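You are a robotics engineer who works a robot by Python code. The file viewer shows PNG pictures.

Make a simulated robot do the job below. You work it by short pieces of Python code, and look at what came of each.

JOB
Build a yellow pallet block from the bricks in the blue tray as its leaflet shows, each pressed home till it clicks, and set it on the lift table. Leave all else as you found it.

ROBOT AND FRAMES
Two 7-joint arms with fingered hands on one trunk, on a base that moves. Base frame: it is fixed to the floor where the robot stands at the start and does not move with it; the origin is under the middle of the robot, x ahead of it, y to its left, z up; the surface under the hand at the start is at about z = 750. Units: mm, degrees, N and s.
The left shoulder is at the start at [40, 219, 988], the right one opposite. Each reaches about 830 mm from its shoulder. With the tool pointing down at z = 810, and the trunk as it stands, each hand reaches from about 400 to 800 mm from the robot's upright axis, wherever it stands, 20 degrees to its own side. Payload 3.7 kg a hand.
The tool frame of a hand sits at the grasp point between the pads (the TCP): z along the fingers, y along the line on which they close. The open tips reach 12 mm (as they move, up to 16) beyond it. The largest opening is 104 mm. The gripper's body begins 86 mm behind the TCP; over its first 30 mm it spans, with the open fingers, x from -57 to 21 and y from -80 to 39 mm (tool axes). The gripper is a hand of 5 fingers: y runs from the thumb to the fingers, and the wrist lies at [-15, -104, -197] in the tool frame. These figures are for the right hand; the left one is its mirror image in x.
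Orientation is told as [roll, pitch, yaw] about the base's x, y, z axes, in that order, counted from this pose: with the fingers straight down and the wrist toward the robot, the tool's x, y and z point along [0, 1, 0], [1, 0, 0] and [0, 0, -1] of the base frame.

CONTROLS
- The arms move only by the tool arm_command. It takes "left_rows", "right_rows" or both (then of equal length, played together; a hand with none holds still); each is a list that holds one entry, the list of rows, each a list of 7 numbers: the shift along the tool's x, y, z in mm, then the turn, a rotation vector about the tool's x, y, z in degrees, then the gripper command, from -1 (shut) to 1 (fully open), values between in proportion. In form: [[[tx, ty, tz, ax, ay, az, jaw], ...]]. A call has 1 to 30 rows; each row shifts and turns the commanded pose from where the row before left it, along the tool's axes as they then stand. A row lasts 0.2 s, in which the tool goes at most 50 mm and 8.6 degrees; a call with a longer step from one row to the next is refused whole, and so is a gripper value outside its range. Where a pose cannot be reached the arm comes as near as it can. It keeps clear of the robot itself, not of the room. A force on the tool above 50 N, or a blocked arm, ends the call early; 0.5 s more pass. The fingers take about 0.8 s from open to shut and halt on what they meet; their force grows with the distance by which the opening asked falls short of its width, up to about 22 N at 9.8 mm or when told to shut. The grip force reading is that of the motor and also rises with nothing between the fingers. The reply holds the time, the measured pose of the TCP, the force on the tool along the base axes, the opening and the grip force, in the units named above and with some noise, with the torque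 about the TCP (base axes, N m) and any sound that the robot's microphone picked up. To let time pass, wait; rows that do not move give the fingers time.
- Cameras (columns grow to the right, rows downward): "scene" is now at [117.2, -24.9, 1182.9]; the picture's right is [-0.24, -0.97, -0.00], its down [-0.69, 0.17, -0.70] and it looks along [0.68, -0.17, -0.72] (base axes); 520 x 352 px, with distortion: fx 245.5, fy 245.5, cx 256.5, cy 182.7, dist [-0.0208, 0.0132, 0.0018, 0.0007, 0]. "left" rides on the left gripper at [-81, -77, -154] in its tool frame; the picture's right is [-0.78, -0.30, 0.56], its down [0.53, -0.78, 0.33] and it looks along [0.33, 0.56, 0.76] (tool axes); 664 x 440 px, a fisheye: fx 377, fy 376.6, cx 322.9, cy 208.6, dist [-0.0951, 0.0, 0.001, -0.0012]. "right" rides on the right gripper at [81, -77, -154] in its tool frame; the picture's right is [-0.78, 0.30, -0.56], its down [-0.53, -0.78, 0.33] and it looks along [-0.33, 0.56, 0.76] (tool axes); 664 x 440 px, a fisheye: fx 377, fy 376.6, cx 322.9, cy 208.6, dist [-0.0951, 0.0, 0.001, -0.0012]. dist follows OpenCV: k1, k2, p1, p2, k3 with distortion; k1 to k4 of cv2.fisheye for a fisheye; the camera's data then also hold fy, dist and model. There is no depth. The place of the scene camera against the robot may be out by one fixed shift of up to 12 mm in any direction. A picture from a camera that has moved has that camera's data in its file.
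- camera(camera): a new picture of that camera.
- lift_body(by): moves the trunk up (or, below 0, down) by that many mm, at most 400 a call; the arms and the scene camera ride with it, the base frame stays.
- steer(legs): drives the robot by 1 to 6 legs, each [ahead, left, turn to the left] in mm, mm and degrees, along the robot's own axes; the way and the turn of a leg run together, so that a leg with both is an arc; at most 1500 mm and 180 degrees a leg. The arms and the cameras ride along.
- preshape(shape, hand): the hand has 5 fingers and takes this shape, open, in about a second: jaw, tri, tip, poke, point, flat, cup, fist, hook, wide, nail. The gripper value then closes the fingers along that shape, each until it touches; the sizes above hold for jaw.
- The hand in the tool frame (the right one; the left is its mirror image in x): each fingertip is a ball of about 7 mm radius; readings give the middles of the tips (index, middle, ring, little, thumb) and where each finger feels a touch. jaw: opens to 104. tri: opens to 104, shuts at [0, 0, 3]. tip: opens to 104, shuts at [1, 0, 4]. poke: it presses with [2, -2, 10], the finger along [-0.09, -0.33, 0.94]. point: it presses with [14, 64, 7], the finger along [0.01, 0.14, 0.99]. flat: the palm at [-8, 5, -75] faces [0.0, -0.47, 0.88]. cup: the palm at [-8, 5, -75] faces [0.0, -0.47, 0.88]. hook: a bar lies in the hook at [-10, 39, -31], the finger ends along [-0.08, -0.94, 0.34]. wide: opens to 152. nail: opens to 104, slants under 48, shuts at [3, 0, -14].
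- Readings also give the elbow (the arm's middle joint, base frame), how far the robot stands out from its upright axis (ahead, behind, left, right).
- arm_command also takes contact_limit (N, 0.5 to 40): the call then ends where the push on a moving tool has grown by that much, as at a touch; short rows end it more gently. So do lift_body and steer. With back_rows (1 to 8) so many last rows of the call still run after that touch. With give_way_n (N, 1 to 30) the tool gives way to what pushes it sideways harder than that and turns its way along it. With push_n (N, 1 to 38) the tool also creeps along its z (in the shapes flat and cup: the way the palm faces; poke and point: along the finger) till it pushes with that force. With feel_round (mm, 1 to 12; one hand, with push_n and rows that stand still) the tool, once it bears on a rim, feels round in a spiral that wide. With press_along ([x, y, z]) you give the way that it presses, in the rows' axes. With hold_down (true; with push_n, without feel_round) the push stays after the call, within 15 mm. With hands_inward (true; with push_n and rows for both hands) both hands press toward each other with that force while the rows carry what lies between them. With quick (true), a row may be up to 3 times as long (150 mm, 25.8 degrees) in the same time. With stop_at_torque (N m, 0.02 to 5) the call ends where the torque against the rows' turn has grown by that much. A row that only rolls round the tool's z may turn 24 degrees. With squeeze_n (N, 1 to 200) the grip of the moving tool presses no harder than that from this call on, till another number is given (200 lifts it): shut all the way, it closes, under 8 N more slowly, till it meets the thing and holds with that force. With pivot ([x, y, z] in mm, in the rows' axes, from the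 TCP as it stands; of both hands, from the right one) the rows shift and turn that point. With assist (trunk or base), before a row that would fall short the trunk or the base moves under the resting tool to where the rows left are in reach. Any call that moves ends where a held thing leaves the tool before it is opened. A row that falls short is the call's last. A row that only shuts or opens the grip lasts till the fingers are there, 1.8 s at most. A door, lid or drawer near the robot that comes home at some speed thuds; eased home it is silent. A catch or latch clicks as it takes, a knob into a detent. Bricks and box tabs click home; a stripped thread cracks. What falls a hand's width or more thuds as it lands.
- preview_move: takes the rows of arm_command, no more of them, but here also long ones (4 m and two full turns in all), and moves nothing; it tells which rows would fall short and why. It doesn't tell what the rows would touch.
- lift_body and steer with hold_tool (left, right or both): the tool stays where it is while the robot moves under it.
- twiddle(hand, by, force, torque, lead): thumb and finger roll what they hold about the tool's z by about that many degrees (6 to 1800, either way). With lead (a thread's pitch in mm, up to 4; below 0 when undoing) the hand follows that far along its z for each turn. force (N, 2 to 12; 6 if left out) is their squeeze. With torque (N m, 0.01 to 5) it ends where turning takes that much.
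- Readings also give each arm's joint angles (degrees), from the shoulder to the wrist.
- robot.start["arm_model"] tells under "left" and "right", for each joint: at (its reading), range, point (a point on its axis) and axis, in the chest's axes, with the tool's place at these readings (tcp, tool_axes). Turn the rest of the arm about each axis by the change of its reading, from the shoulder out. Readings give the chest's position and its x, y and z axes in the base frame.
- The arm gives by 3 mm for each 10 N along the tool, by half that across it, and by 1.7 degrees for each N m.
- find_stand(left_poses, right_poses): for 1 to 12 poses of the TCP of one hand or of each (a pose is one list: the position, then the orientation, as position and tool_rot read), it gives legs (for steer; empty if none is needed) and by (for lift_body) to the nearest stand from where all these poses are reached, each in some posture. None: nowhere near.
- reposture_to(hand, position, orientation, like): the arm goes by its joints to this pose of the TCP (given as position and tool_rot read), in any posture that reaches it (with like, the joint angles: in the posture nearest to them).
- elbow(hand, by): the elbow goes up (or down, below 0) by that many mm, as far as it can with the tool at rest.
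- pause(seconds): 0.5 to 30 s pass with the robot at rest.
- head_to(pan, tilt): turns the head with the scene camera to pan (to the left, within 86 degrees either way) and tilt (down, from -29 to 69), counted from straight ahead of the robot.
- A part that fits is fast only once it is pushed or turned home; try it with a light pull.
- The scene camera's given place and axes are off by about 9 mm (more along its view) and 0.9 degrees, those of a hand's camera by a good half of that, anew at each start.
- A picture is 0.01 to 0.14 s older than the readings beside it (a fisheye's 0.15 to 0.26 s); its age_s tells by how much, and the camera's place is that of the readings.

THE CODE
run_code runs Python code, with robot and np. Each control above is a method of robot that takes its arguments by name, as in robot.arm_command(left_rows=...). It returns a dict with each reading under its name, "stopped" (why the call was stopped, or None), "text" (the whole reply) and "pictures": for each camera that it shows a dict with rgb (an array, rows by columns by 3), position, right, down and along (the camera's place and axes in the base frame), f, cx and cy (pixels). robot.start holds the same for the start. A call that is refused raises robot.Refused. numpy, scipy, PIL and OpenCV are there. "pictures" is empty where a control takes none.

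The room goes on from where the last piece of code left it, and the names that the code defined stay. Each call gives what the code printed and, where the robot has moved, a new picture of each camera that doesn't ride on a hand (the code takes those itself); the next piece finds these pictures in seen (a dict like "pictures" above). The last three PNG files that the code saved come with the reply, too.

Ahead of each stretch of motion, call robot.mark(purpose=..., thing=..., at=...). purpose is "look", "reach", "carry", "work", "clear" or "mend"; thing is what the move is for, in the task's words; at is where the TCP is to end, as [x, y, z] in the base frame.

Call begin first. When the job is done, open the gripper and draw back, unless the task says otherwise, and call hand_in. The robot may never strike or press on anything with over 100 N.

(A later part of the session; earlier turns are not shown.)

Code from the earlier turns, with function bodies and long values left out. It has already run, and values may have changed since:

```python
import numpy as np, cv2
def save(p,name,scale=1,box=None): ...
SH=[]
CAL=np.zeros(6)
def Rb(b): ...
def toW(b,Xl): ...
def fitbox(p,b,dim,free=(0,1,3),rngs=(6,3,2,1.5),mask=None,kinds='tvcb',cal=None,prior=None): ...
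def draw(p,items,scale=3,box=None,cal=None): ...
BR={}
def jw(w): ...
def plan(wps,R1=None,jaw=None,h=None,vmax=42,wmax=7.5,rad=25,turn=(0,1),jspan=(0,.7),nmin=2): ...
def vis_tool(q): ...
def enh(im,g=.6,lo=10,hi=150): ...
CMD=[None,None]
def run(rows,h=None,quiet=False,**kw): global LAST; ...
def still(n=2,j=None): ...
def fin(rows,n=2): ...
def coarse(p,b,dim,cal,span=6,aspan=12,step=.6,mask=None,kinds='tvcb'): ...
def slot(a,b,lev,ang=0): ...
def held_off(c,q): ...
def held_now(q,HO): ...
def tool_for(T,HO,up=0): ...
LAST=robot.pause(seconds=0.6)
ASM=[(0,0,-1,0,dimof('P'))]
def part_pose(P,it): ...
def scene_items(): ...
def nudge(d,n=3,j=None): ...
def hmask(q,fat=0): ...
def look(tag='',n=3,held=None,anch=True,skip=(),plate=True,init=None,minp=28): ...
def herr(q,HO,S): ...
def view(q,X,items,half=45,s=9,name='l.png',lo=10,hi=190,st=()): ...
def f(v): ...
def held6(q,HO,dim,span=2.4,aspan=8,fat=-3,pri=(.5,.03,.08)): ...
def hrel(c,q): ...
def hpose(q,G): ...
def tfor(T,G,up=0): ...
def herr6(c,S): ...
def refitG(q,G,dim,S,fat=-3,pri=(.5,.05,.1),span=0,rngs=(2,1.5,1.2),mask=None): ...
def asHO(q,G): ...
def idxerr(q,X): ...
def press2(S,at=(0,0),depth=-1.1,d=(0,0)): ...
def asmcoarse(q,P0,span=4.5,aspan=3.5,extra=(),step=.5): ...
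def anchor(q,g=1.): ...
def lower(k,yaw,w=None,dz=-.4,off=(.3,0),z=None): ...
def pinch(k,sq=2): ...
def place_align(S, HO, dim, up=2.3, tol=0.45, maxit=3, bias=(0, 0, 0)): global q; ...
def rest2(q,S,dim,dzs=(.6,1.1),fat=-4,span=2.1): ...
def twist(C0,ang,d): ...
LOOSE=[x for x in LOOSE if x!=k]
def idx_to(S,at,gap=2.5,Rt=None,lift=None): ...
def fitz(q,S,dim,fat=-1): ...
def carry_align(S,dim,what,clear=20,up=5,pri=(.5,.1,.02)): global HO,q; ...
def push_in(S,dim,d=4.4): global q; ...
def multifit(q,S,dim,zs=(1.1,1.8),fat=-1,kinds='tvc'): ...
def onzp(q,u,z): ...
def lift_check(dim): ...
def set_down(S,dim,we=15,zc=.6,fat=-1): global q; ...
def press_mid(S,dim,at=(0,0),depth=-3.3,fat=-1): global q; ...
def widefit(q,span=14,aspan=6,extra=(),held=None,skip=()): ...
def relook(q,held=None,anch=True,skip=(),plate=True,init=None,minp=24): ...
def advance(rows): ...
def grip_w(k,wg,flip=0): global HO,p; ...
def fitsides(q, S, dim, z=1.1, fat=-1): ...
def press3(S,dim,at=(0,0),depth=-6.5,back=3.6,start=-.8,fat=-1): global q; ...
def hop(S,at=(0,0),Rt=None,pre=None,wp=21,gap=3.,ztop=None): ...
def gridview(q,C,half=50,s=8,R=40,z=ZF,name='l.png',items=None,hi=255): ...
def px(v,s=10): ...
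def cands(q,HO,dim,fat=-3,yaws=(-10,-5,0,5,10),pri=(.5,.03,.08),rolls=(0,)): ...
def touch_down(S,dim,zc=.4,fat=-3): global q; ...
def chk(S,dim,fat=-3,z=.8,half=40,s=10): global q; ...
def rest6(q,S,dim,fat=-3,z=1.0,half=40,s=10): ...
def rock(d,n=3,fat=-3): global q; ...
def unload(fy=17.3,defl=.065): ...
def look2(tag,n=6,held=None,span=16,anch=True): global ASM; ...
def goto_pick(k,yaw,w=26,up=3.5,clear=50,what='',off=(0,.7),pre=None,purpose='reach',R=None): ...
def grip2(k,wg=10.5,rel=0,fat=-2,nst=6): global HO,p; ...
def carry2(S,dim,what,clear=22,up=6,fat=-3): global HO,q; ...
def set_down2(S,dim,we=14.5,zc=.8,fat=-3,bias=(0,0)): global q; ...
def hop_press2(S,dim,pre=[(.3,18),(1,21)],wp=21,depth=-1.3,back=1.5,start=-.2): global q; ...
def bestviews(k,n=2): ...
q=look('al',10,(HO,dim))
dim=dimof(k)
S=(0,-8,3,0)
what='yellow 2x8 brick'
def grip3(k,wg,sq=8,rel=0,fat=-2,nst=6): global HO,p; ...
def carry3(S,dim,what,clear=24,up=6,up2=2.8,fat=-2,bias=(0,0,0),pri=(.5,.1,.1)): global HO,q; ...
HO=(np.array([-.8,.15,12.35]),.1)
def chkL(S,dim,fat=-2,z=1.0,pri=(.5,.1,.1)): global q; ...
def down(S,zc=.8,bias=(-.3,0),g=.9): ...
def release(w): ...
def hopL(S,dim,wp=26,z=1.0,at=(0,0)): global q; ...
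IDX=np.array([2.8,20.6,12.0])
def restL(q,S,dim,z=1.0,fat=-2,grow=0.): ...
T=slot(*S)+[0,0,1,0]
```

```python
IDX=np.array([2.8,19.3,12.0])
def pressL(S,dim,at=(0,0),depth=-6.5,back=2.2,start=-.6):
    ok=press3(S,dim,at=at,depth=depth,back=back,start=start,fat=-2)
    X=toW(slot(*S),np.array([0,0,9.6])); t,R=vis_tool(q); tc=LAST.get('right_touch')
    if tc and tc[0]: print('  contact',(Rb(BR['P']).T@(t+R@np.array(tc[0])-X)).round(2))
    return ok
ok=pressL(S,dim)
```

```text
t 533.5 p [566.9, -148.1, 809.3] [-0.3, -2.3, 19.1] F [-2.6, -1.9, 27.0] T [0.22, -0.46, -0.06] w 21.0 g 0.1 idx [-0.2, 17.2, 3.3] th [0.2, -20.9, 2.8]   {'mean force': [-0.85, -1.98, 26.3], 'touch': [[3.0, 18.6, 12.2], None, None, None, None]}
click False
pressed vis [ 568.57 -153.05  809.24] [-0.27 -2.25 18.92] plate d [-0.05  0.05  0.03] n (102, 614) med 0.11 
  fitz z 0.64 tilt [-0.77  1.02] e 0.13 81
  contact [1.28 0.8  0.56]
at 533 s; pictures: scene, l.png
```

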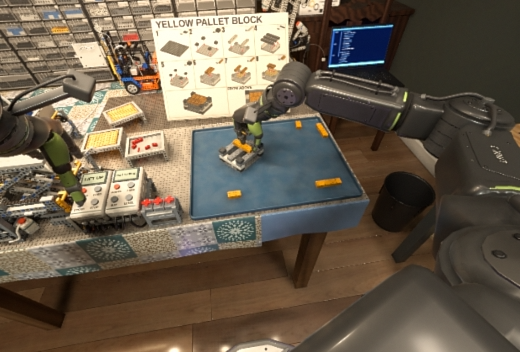

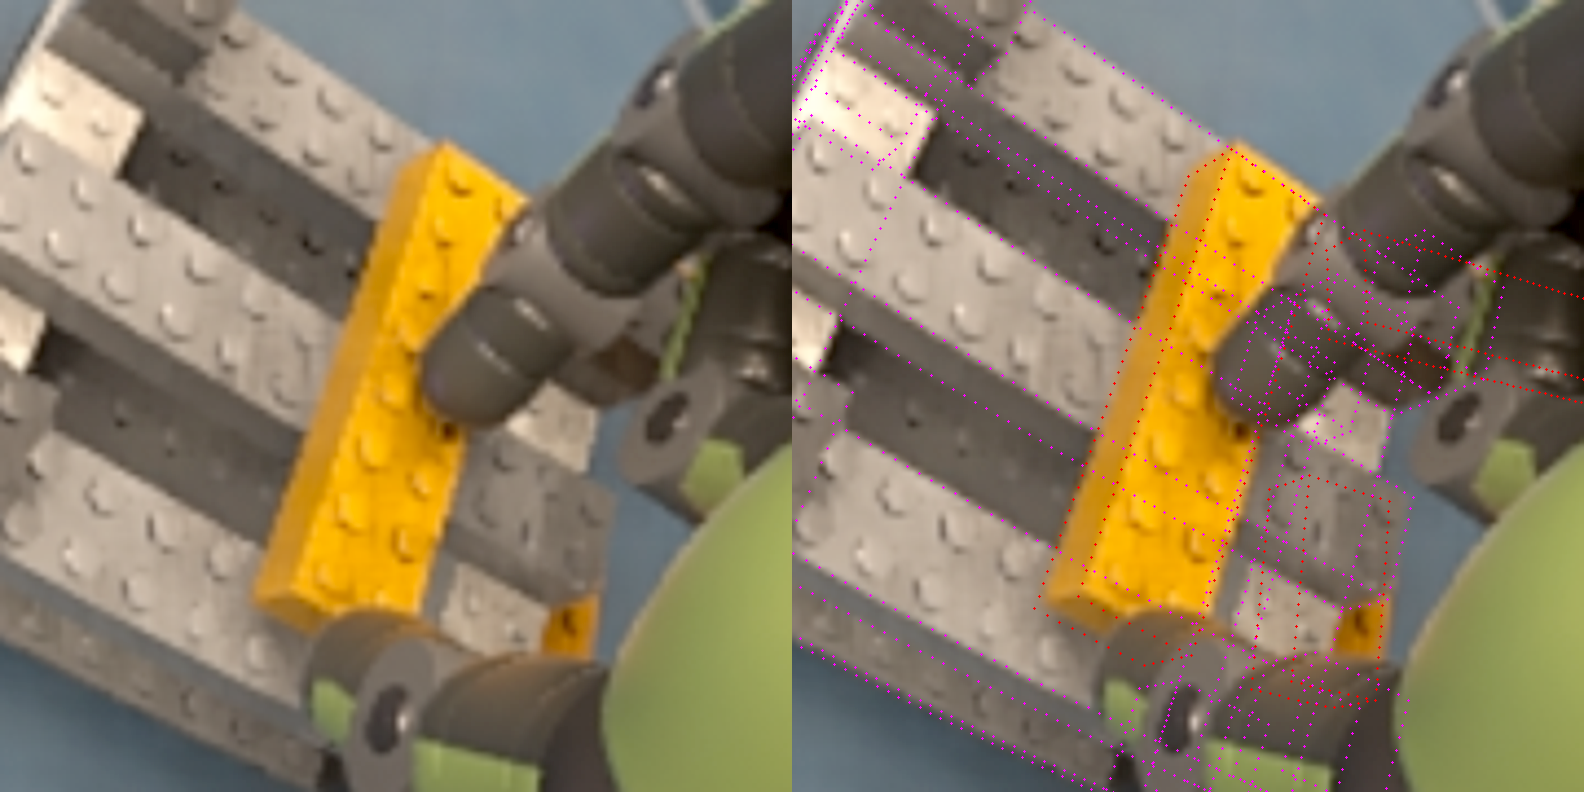

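```python
restL(q,S,dim,z=.6)
ok=rock((-3,-1.2,-2.2),fat=-2)
```

```text
restL [ 2.4  -0.21  0.21 -0.9  -0.89  2.57] e 0.09 n 88
t 534.6 p [564.5, -150.1, 807.7] [-0.3, -2.8, 19.4] F [-3.3, -0.6, 28.5] T [0.26, -0.52, 0.01] w 27.7 g 0.0 idx [0.1, 20.1, 3.1] th [0.2, -20.9, 2.8]   {'mean force': [-2.84, -1.62, 28.92], 'touch': [[3.3, 21.9, 10.7], None, None, None, None]}
click False
pressed vis [ 566.35 -154.15  809.06] [-0.24 -2.64 19.04] plate d [0.12 0.08 0.04] n (103, 590) med 0.11 
  fitz z 1.03 tilt [-2.17  0.78] e 0.16 88
  contact [1.98 0.8  2.17]
at 535 s; pictures: scene, l.png
```

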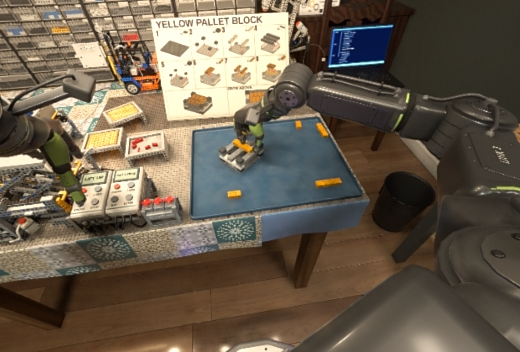

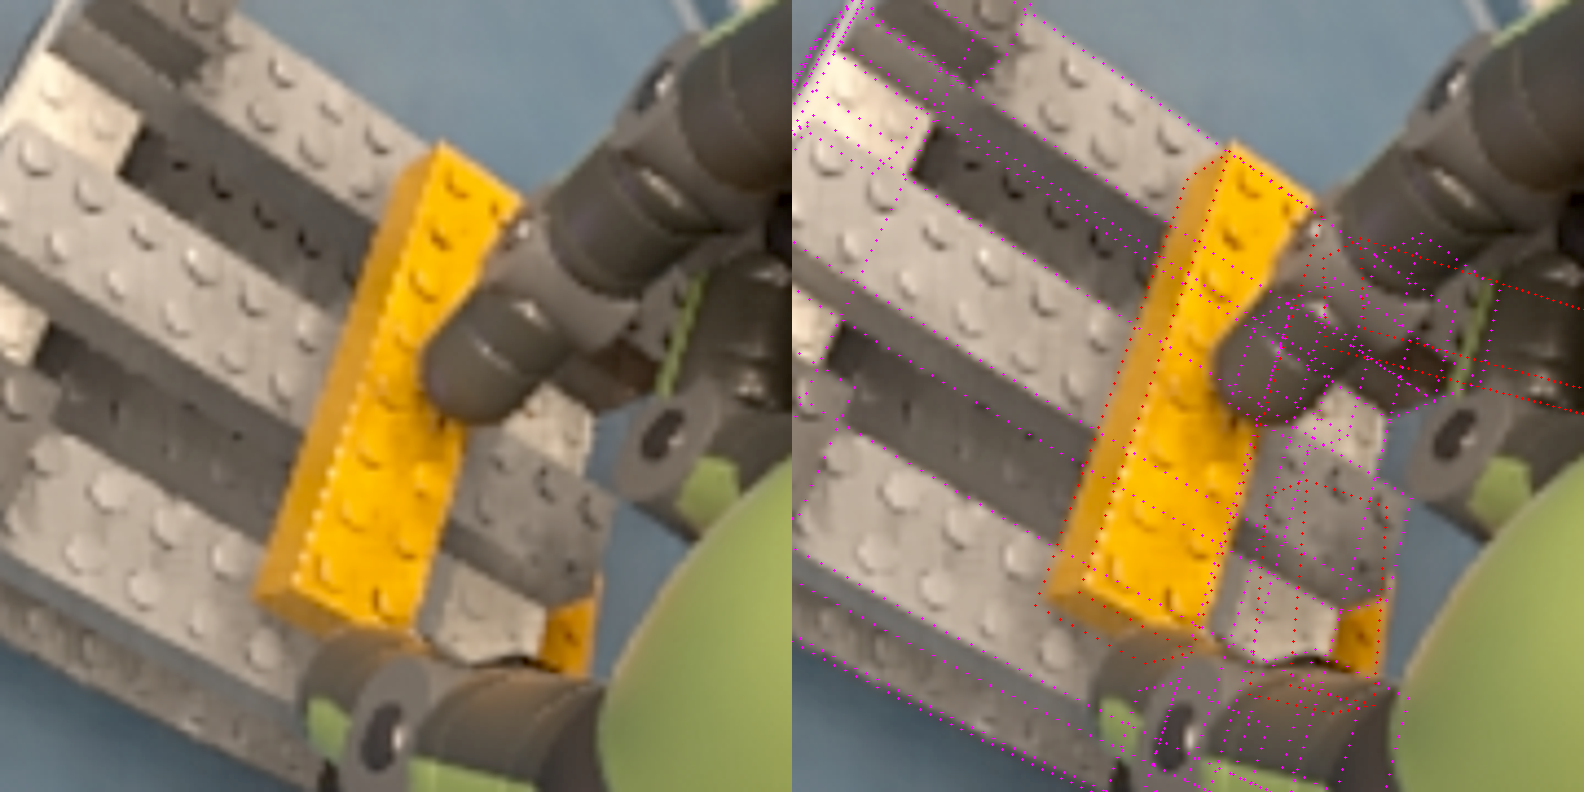

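```python
q=look('pressed',16,anch=False)
c=restL(q,S,dim,z=1.2)
for z in (.3,1.0,1.7): multifit(q,S,dim,zs=(z,),fat=-2,kinds='tvcb')
T=slot(*S)
for a in (-26,26):
    X=toW(T,np.array([a,0,0.])); view(q,X,[(T,dim)]+scene_items()[-4:-4]+[(part_pose(BR['P'],it),it[4],(255,0,255)) for it in ASM if it[2]==2],28,14,hi=255,st=[(T,dim)],name='e%d.png'%(a>0))
```

```text
pressed vis [ 566.35 -154.15  809.05] [-0.24 -2.64 19.04] plate d [-0.01 -0.   -0.01] n (103, 593) med 0.11 
  restL [ 0.55  0.17  1.31  0.31 -1.81 -0.28] e 0.09 n 96
  multi [ 0.81 -0.05  0.3   0.47] 0.2 87
  multi [0.75 0.29 1.   0.32] 0.26 96
  multi [0.26 0.64 1.7  0.28] 0.23 95
at 535 s; pictures: e0.png, e1.png
```

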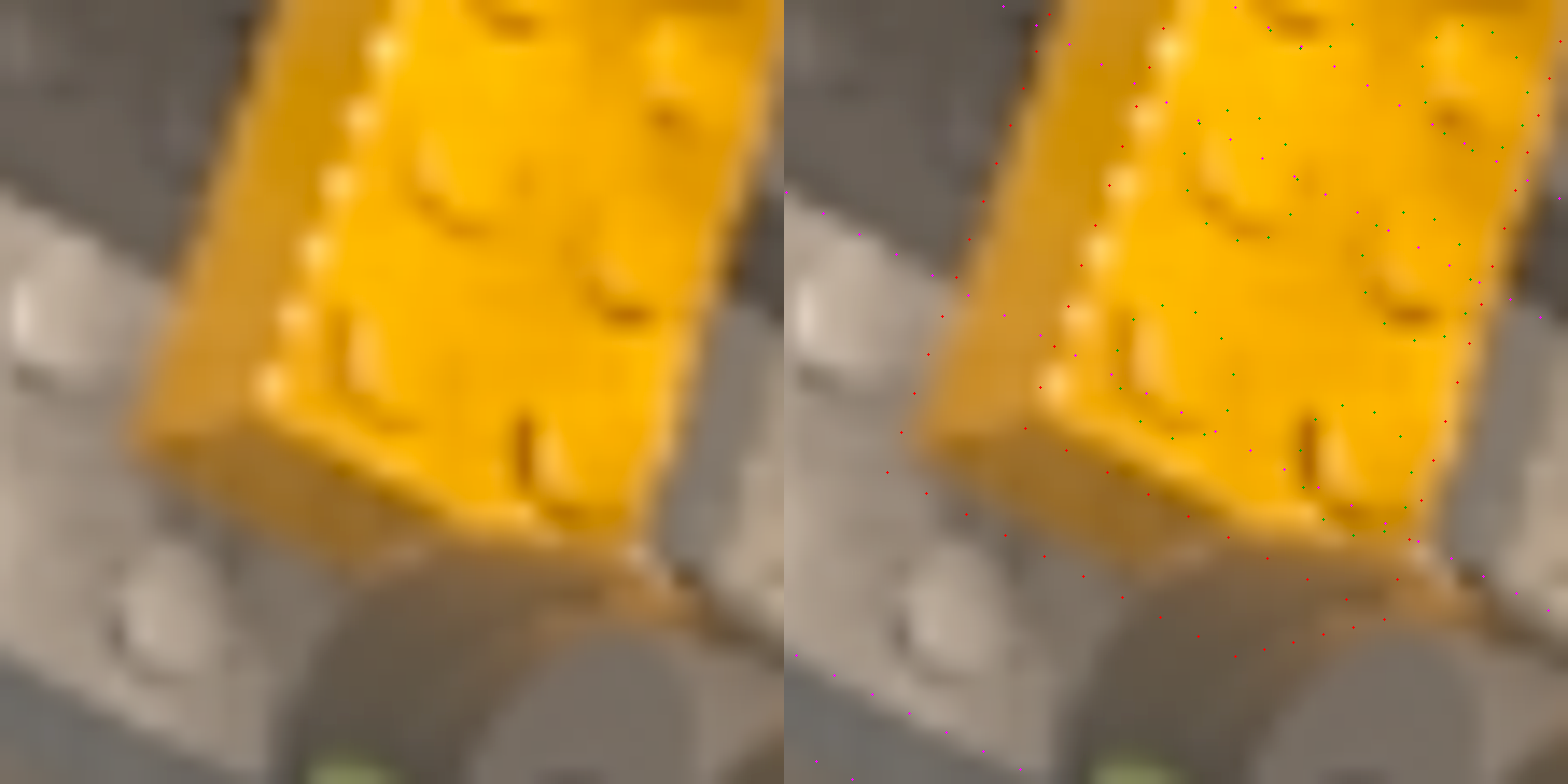

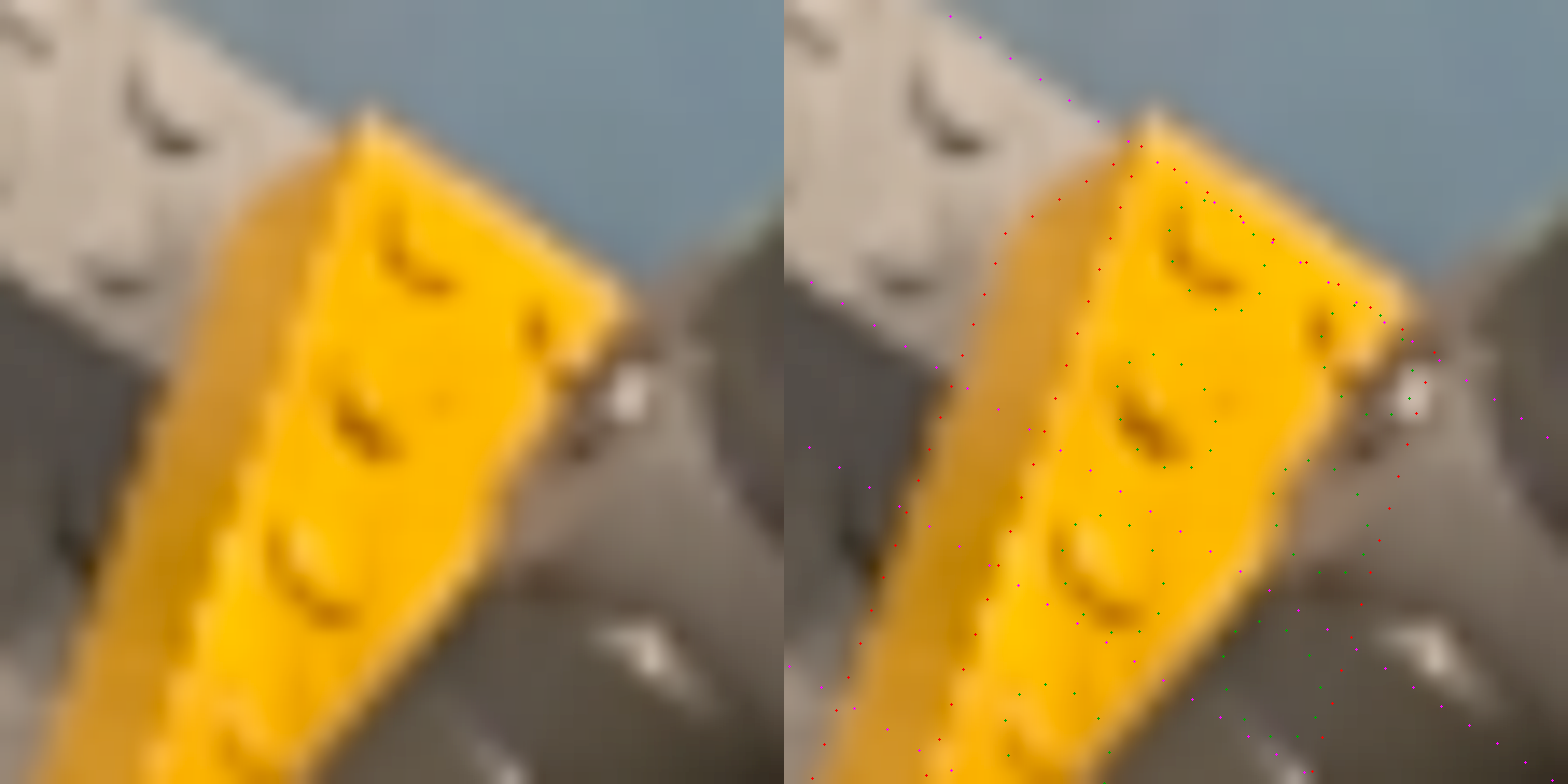

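```python
HO=(np.array([-.5,.15,12.3]),0.)
T=slot(*S); tp,Rt=tool_for(T,HO,1.6)
robot.mark(purpose='mend',thing=what,at=[round(x) for x in tp])
pre=unload(fy=20.,defl=0.0); sv=[CMD[0].copy(),CMD[1].copy()]; advance(pre); c0=CMD[0].copy(); zt=T[2]+9.6+1.7+1.7+12.1+3
rows=pre+plan([[c0[0],c0[1],zt],[tp[0],tp[1],zt],tp+[0,0,8]],Rt,jaw=jw(75),vmax=8,rad=3,jspan=(.15,.5))
CMD[0],CMD[1]=sv
run(fin(rows,4)); q=look2('re',10,span=8)
c=restL(q,S,dim,z=1.5); multifit(q,S,dim,zs=(1.6,),fat=-2,kinds='tvcb'); print(herr(q,HO,S).round(2),q['ft'][[0,4]])
view(q,c,[(c,dim)]+scene_items(),90,4.4,hi=255)
```

```text
unload [  1.6   4.9 -21.5]
t 537.5 p [582.8, -139.6, 807.4] [-0.2, -0.2, 19.3] F [-0.7, 0.3, 0.3] T [0.0, -0.04, -0.02] w 74.8 g 0.0 idx [0.0, 44.4, 2.2] th [0.1, -46.8, 3.5]   {'mean force': [-0.04, 0.01, 0.31]}
[wide d [8.3 1.4 3.1] score 5.1] re vis [ 585.54 -143.95  809.7 ] [-0.12  0.43 18.98] P [ 591.7 -136.6  755.6   22.9] (84, 510) med 0.21   vis-cmd [1.03 0.8  0.2 ] [-0.26  0.37 -0.07]
  restL [-0.54 -0.86  0.34  2.11 -1.12  1.42] e 0.14 n 100
  multi [1.17 0.13 1.6  2.95] 0.18 98
[-8.52  3.13  9.8  -3.91] [[  0.   44.4   2.2]
 [  0.1 -46.8   3.5]]
at 538 s; pictures: scene, l.png
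```

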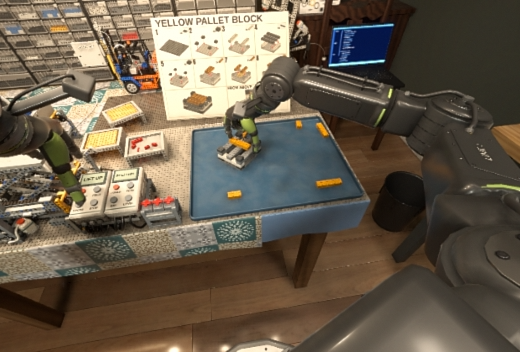

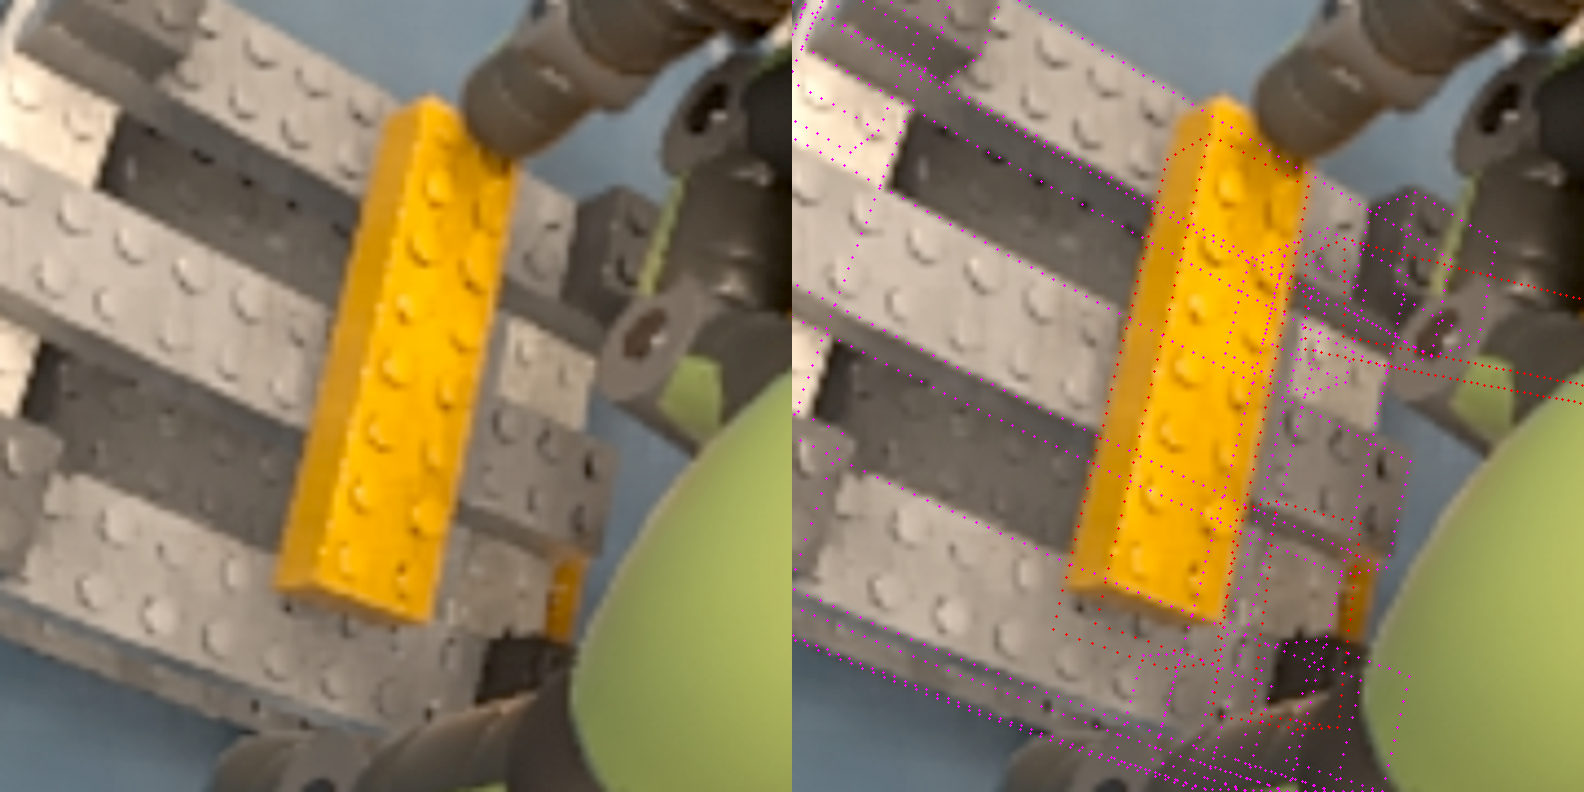

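```python
print(LAST.get('right_touch'))
LO_=[k_ for k_ in LOOSE]
q=look('re',12,anch=False,skip=('Ya','yb'))
T=slot(*S)+np.r_[Rb(BR['P'])@[4.5,0,1.7],2.5]
c_,s=coarse(q,T,dim,CAL+q['dc'],3,3,.3,hmask(q,-2)); c,e,n=fitbox(q,c_,dim,cal=CAL+q['dc'],rngs=(2,1.5,1.2),mask=hmask(q,-2),kinds='tvcb'); print(herr6(c,S).round(2),e,n)
t,R=vis_tool(q); print('in tool',R.T@(c[:3]-t))
save(enh(draw(q,[(c,dim,(0,255,0))]+scene_items(),2.2,None,CAL+q['dc']),.7,10,255),'l.png')
```

```text
None
re vis [ 584.95 -143.61  809.6 ] [-0.34 -0.09 19.01] plate d [ 0.56 -0.2   1.48] n (83, 695) med 0.11 
[3.32 1.15 1.7  1.14] 0.22656906543733754 112
in tool [-2.36514932 13.05537424 20.3335939 ]
at 538 s; pictures: l.png
```

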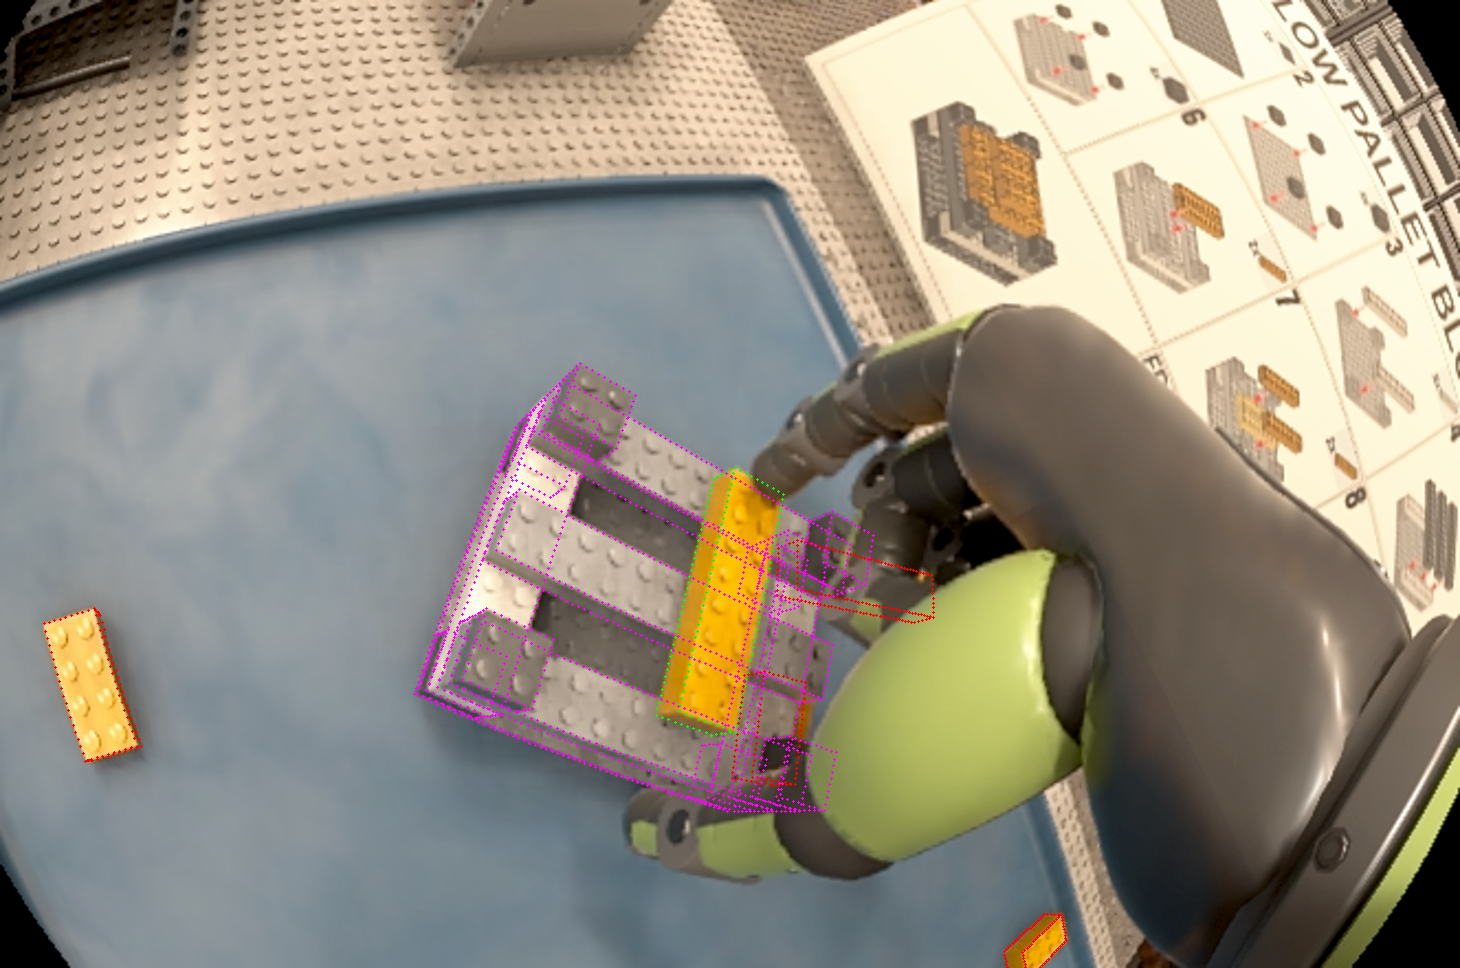

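```python
def fit6L(q,b,dim,fat=-2,grow=0.):
    d_=(dim[0]+grow,dim[1]+grow,dim[2]+grow/2)
    c,e,n=fitbox(q,np.r_[b[:4],0,0],d_,free=(0,1,2,3,4,5),cal=CAL+q['dc'],rngs=(1.8,1.3,1.1),mask=hmask(q,fat),kinds='tvcb',prior=np.array([0,0,.3,0,.1,.1]))
    return c,e,n
for g in (0,-.1,-.2):
    c6,e,n=fit6L(q,c,dim,grow=g); print(g,herr6(c6,S).round(2),round(e,2),n)
# the same fit on the brick lying on the floor and on the clicked grey
s_=[s for s in SH if s['tag']=='at Yb'][-1]
for g in (0,-.1,-.2):
    c6,e,n=fit6L(s_,BR['Yb'],dim,grow=g); print('floor',g,(c6-np.r_[BR['Yb'],0,0]).round(2),round(e,2),n)
```

```text
0 [ 3.64  0.54  0.95  1.34 -1.28 -0.25] 0.15 112
-0.1 [ 3.37  0.89  1.59  1.23 -1.4  -0.06] 0.15 112
-0.2 [ 3.13  1.2   2.2   1.17 -1.57  0.02] 0.15 112
floor 0 [ 0.   -0.27 -0.26  0.2  -0.78 -0.35] 0.09 111
floor -0.1 [-0.12  0.17  0.45  0.04 -0.89 -0.05] 0.09 111
floor -0.2 [-0.24  0.66  1.2  -0.14 -0.94  0.31] 0.11 111
at 538 s; pictures: none, as the robot has not moved
```

```python
HO=(np.array([-.4,.15,12.0]),0.)
CMD[0]=CMD[0]+.5*(q['vt']-CMD[0])
tp,Rt=tool_for(c,HO,0); c0=CMD[0].copy()
run(fin(plan([c0+[0,0,3.5],[tp[0],tp[1],c0[2]+3.5],tp+[0,0,.2]],Rt,vmax=6,rad=2.5,turn=(.2,.6)),2),quiet=True)
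print(LAST['right_mean force'],LAST.get('right_touch'))
q=look('pre',8,anch=False,skip=('Ya','yb'))
cs=fitbox(q,np.r_[c[:2],slot(*S)[2]+1.7,c[3]],dim,cal=CAL+q['dc'],rngs=(2,1.5,1.2),mask=hmask(q,-2),kinds='tvcb'); print(herr6(cs[0],S).round(2),cs[1:],held_off(cs[0],q))
view(q,cs[0],[(cs[0],dim)],90,4.4,hi=255)
```

```text
[0.19, -0.04, -0.1] None
pre vis [ 597.37 -141.22  801.52] [-0.34 -0.22 25.45] plate d [0.04 0.09 0.07] n (49, 635) med 0.10 
[3.37 1.05 1.7  1.1 ] (np.float64(0.1912100069563064), 111) (array([-0.71947612,  0.57692265, 12.22853806]), np.float64(0.10012861958820807))
at 539 s; pictures: scene, l.png
```

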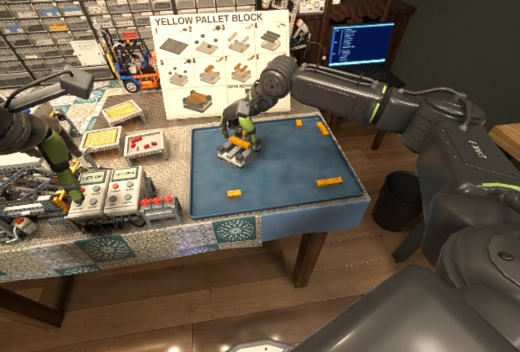

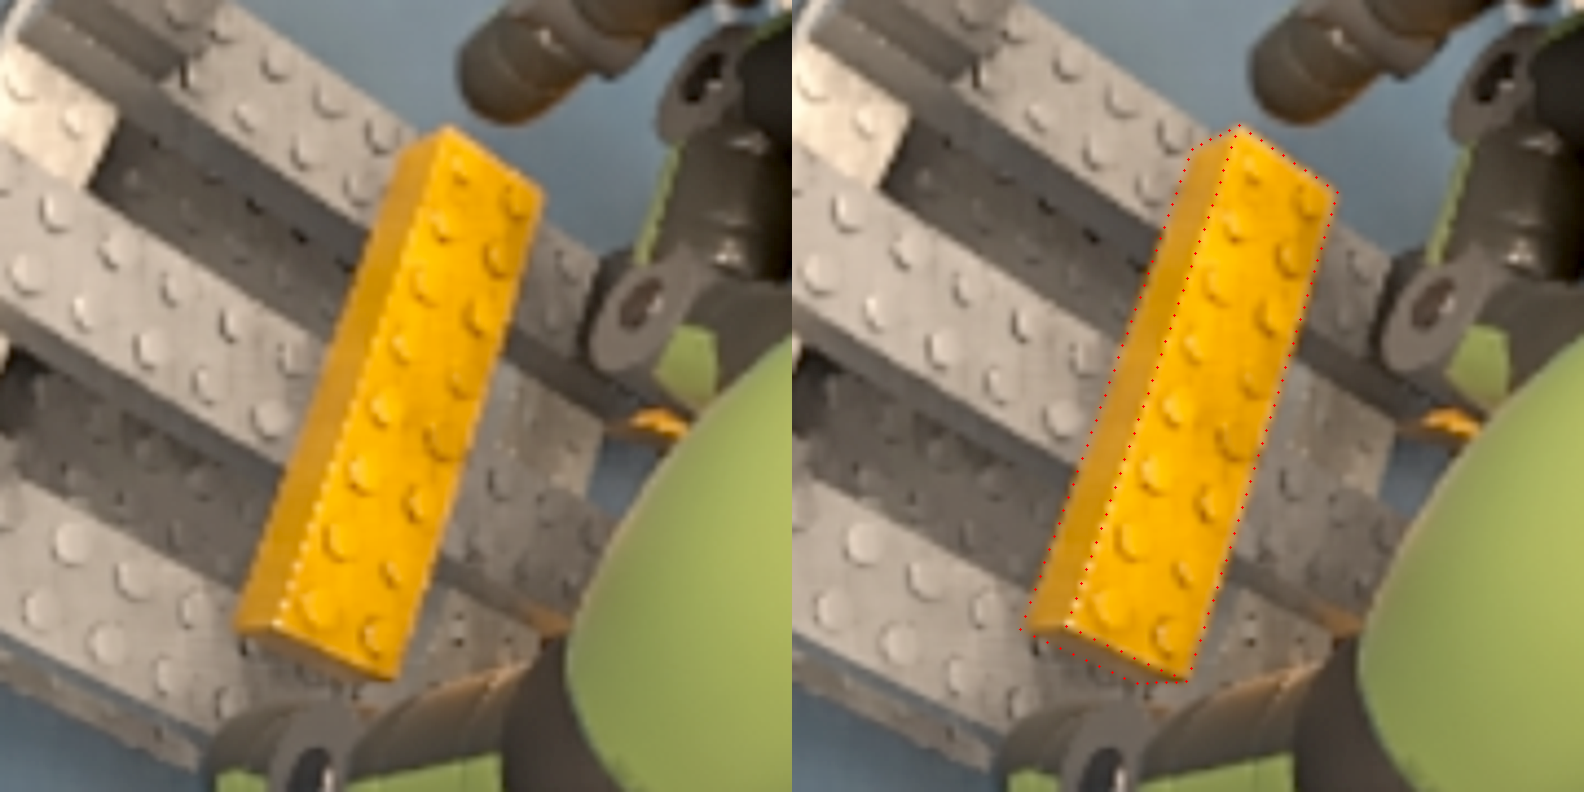

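```python
cb=cs[0]; HO=held_off(cb,q)
def heldz(q,HO,dim,fat=-2,z=None):
    hb=held_now(q,HO); mk=hmask(q,fat); best=None
    if z is not None: hb[2]=z
    for da in (-.8,0,.8):
        for db in (-.7,0,.7):
            c,e,n=fitbox(q,hb+np.r_[Rb(BR['P'])@[da,db,0],0],dim,cal=CAL+q['dc'],rngs=(1.8,1.3,1.0),mask=mk,kinds='tvcb'); sc=n/(e+.12)
            if best is None or sc>best[0]: best=(sc,c,e,n)
    h=held_off(best[1],q); print('  heldz',h[0].round(2),round(h[1],2),'err',herr6(best[1],S).round(2),'e %.2f n %d'%best[2:]); return best[1],h
run(still(4,jw(58.5)),squeeze_n=6,quiet=True)
tp,Rt=tool_for(slot(*S),(np.array([HO[0][0],.15,HO[0][2]]),HO[1]),2.4); off=CMD[0]-q['vt']; c0=CMD[0].copy()
run(fin(plan([c0+[0,0,.8],tp+off],Rt,vmax=2,rad=.4,wmax=1),4))
SKIP=('Ya','yb')
q=look('al',10,(HO,dim),anch=False,skip=SKIP); c,h=heldz(q,HO,dim); print((Rb(BR['P']).T@(CMD[0]-q['vt'])).round(2))
view(q,c,[(c,dim)],90,4.4,hi=255)
```

```text
t 542.5 p [594.1, -138.3, 801.7] [0.1, -0.5, 24.8] F [-0.4, -0.3, -0.2] T [-0.04, 0.03, 0.02] w 59.6 g 2.9 idx [-0.3, 37.6, 4.4] th [0.7, -37.9, 3.1]   {'mean force': [0.14, -0.29, 0.22], 'touch': [[-0.1, 32.0, 4.8], None, None, None, [0.5, -31.7, 3.1]]}
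al vis [ 595.82 -142.98  803.21] [-0.2  -0.24 24.76] plate d [0.34 0.46 0.22] n (50, 598) med 0.10 
  heldz [-0.66  0.19 12.23] -0.31 err [ 0.31 -0.11  3.39 -0.22] e 0.12 n 95
[-0.41 -0.5  -1.  ]
at 543 s; pictures: scene, l.png
```

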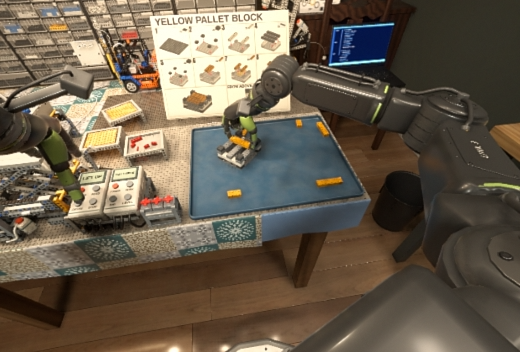

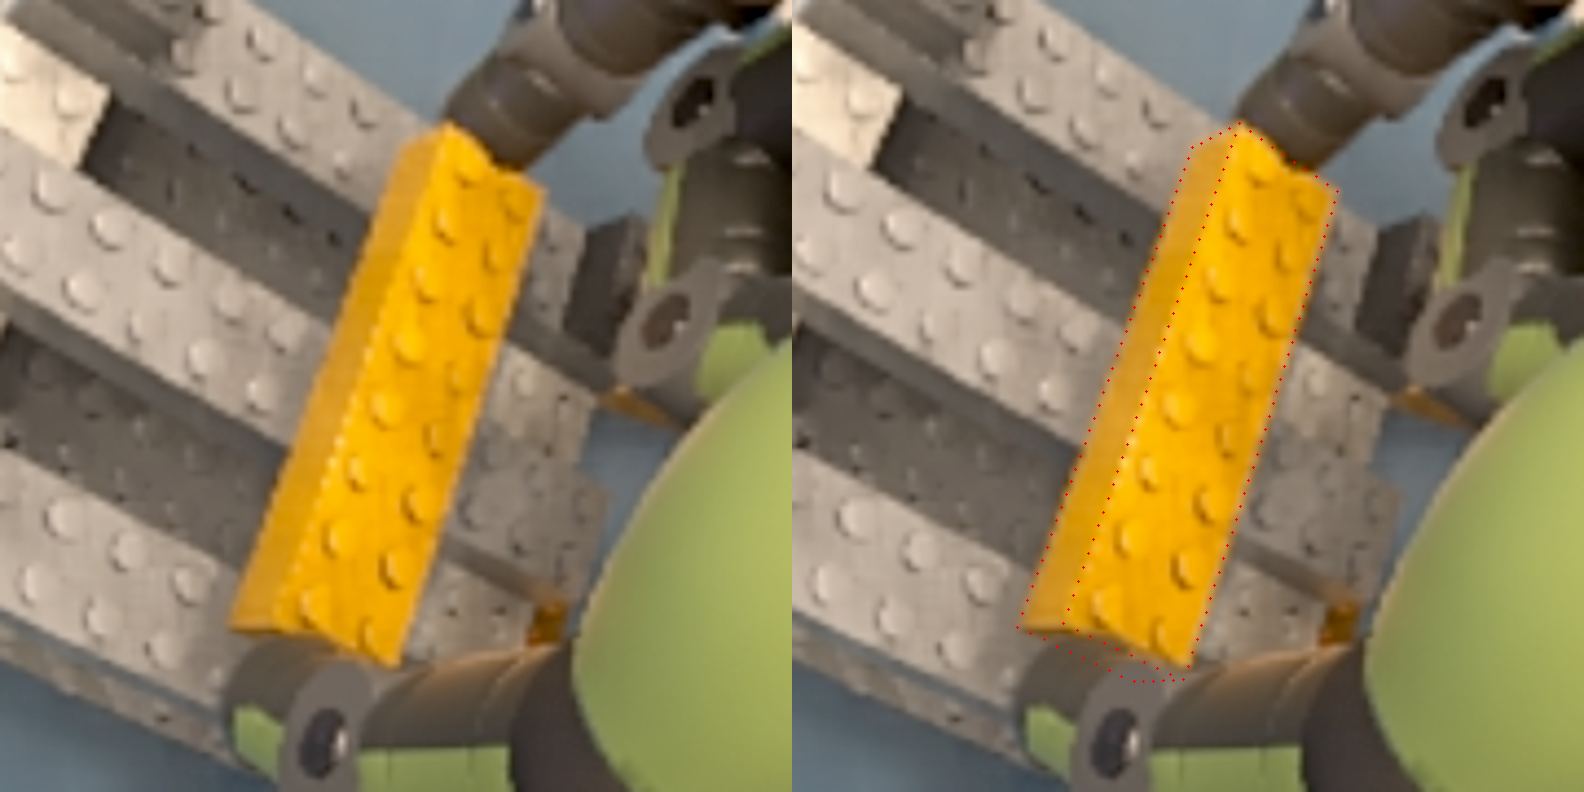

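```python
HO=h
def chkL(S,dim,fat=-2):
    global q
    q=look('chk',10,(HO,dim),anch=False,skip=SKIP); print('F',LAST['right_mean force'],'hand err',herr(q,HO,S).round(2),'g',LAST['right_gripper_force'],LAST.get('right_touch'),'cmd-vis',(Rb(BR['P']).T@(CMD[0]-q['vt'])).round(2))
    c,h=heldz(q,HO,dim,fat); heldz(q,HO,dim,fat,z=slot(*S)[2]+1.7)
    T=slot(*S)+[0,0,1.2,0]; h_=int(max(45,dim[0]*1.25)); view(q,T,[(T,dim)],h_,400/h_,hi=255,st=[(T,dim)]); return c
down(S,zc=.8,bias=(-.3,-.15),g=.7); c=chkL(S,dim)
```

```text
chk vis [ 595.71 -143.51  801.67] [-0.14 -0.28 24.67] plate d [-0.17 -0.25 -0.12] n (49, 613) med 0.09 
F [-0.39, 0.18, 0.23] hand err [ 0.27 -0.37  1.85 -0.19] g 2.3 [[0.0, 32.3, 3.6], None, None, None, [0.8, -31.4, 2.9]] cmd-vis [-0.24  0.25 -1.05]
  heldz [-0.33  0.04 12.23] 0.2 err [ 0.13 -0.04  1.85  0.33] e 0.12 n 97
  heldz [-0.41  0.12 12.37] 0.2 err [ 0.21 -0.13  1.7   0.32] e 0.13 n 97
at 544 s; pictures: scene, l.png
```

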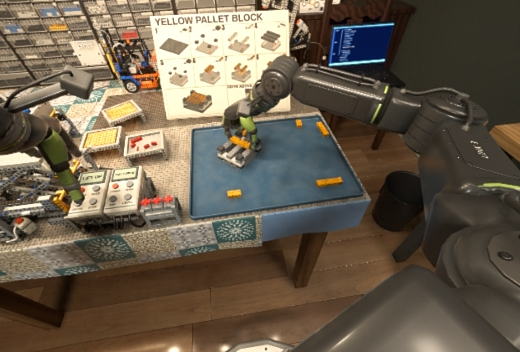

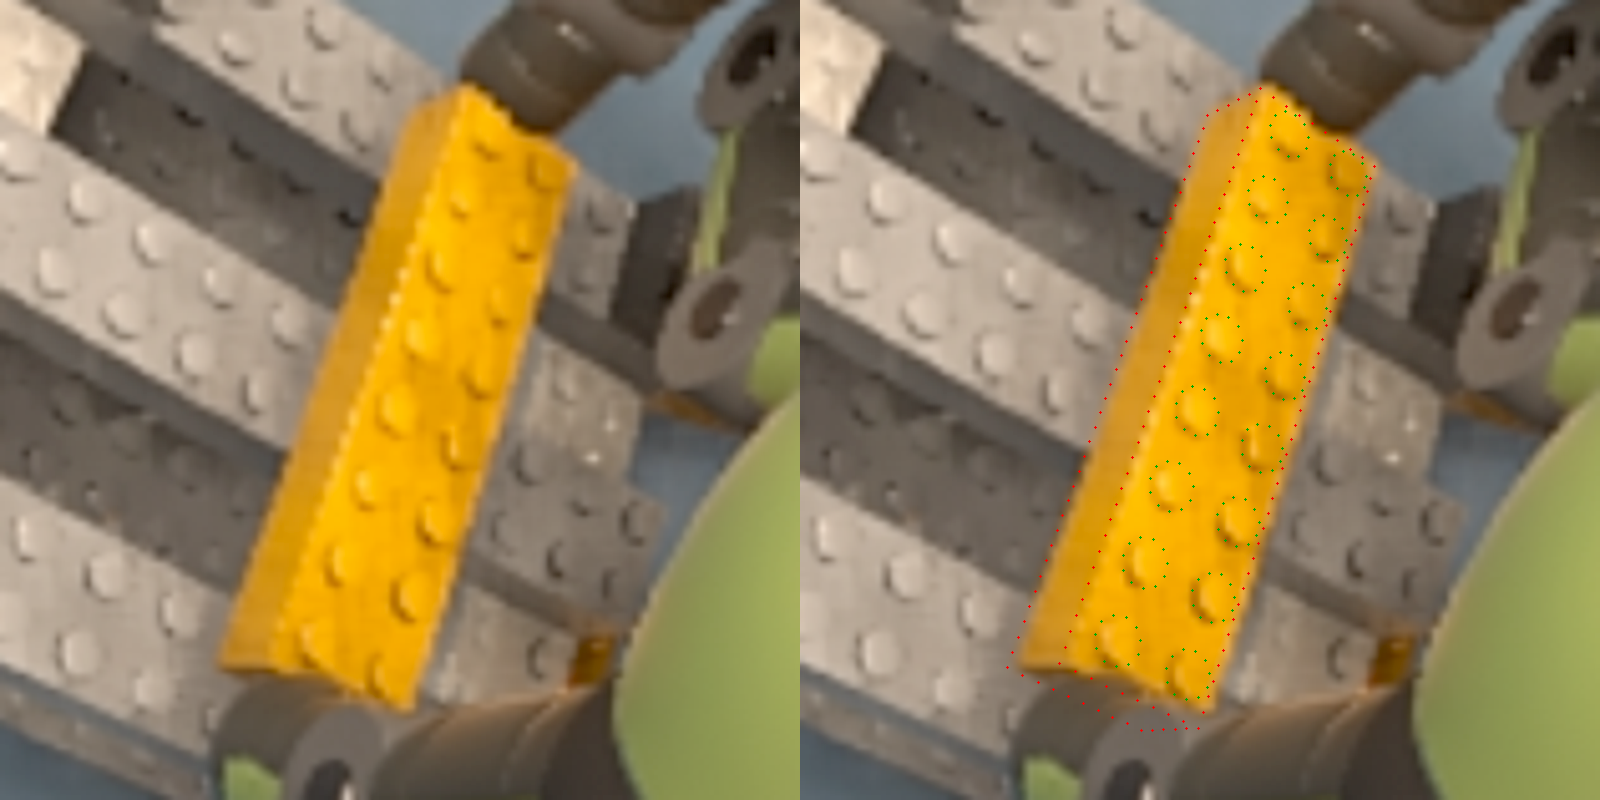

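```python
run([nudge(Rb(BR['P'])@[-.1,0,-.6],0)[0],nudge([0,0,-.6],0)[0]]+still(3),quiet=True); c=chkL(S,dim)
```

```text
chk vis [ 595.89 -143.67  800.52] [-0.16 -0.26 24.73] plate d [-0.03  0.05  0.3 ] n (50, 599) med 0.10 
F [0.2, 0.09, 0.76] hand err [ 0.32 -0.65  0.7  -0.43] g 2.5 [[-0.1, 31.4, 3.6], None, None, None, [0.3, -31.2, 3.3]] cmd-vis [-0.42  0.47 -1.1 ]
  heldz [-0.44  0.21 12.23] 0.16 err [ 0.34 -0.43  0.7   0.05] e 0.17 n 97
  heldz [ 0.12 -0.16 11.22] 0.11 err [-0.02  0.14  1.7  -0.  ] e 0.14 n 96
at 545 s; pictures: scene, l.png
```

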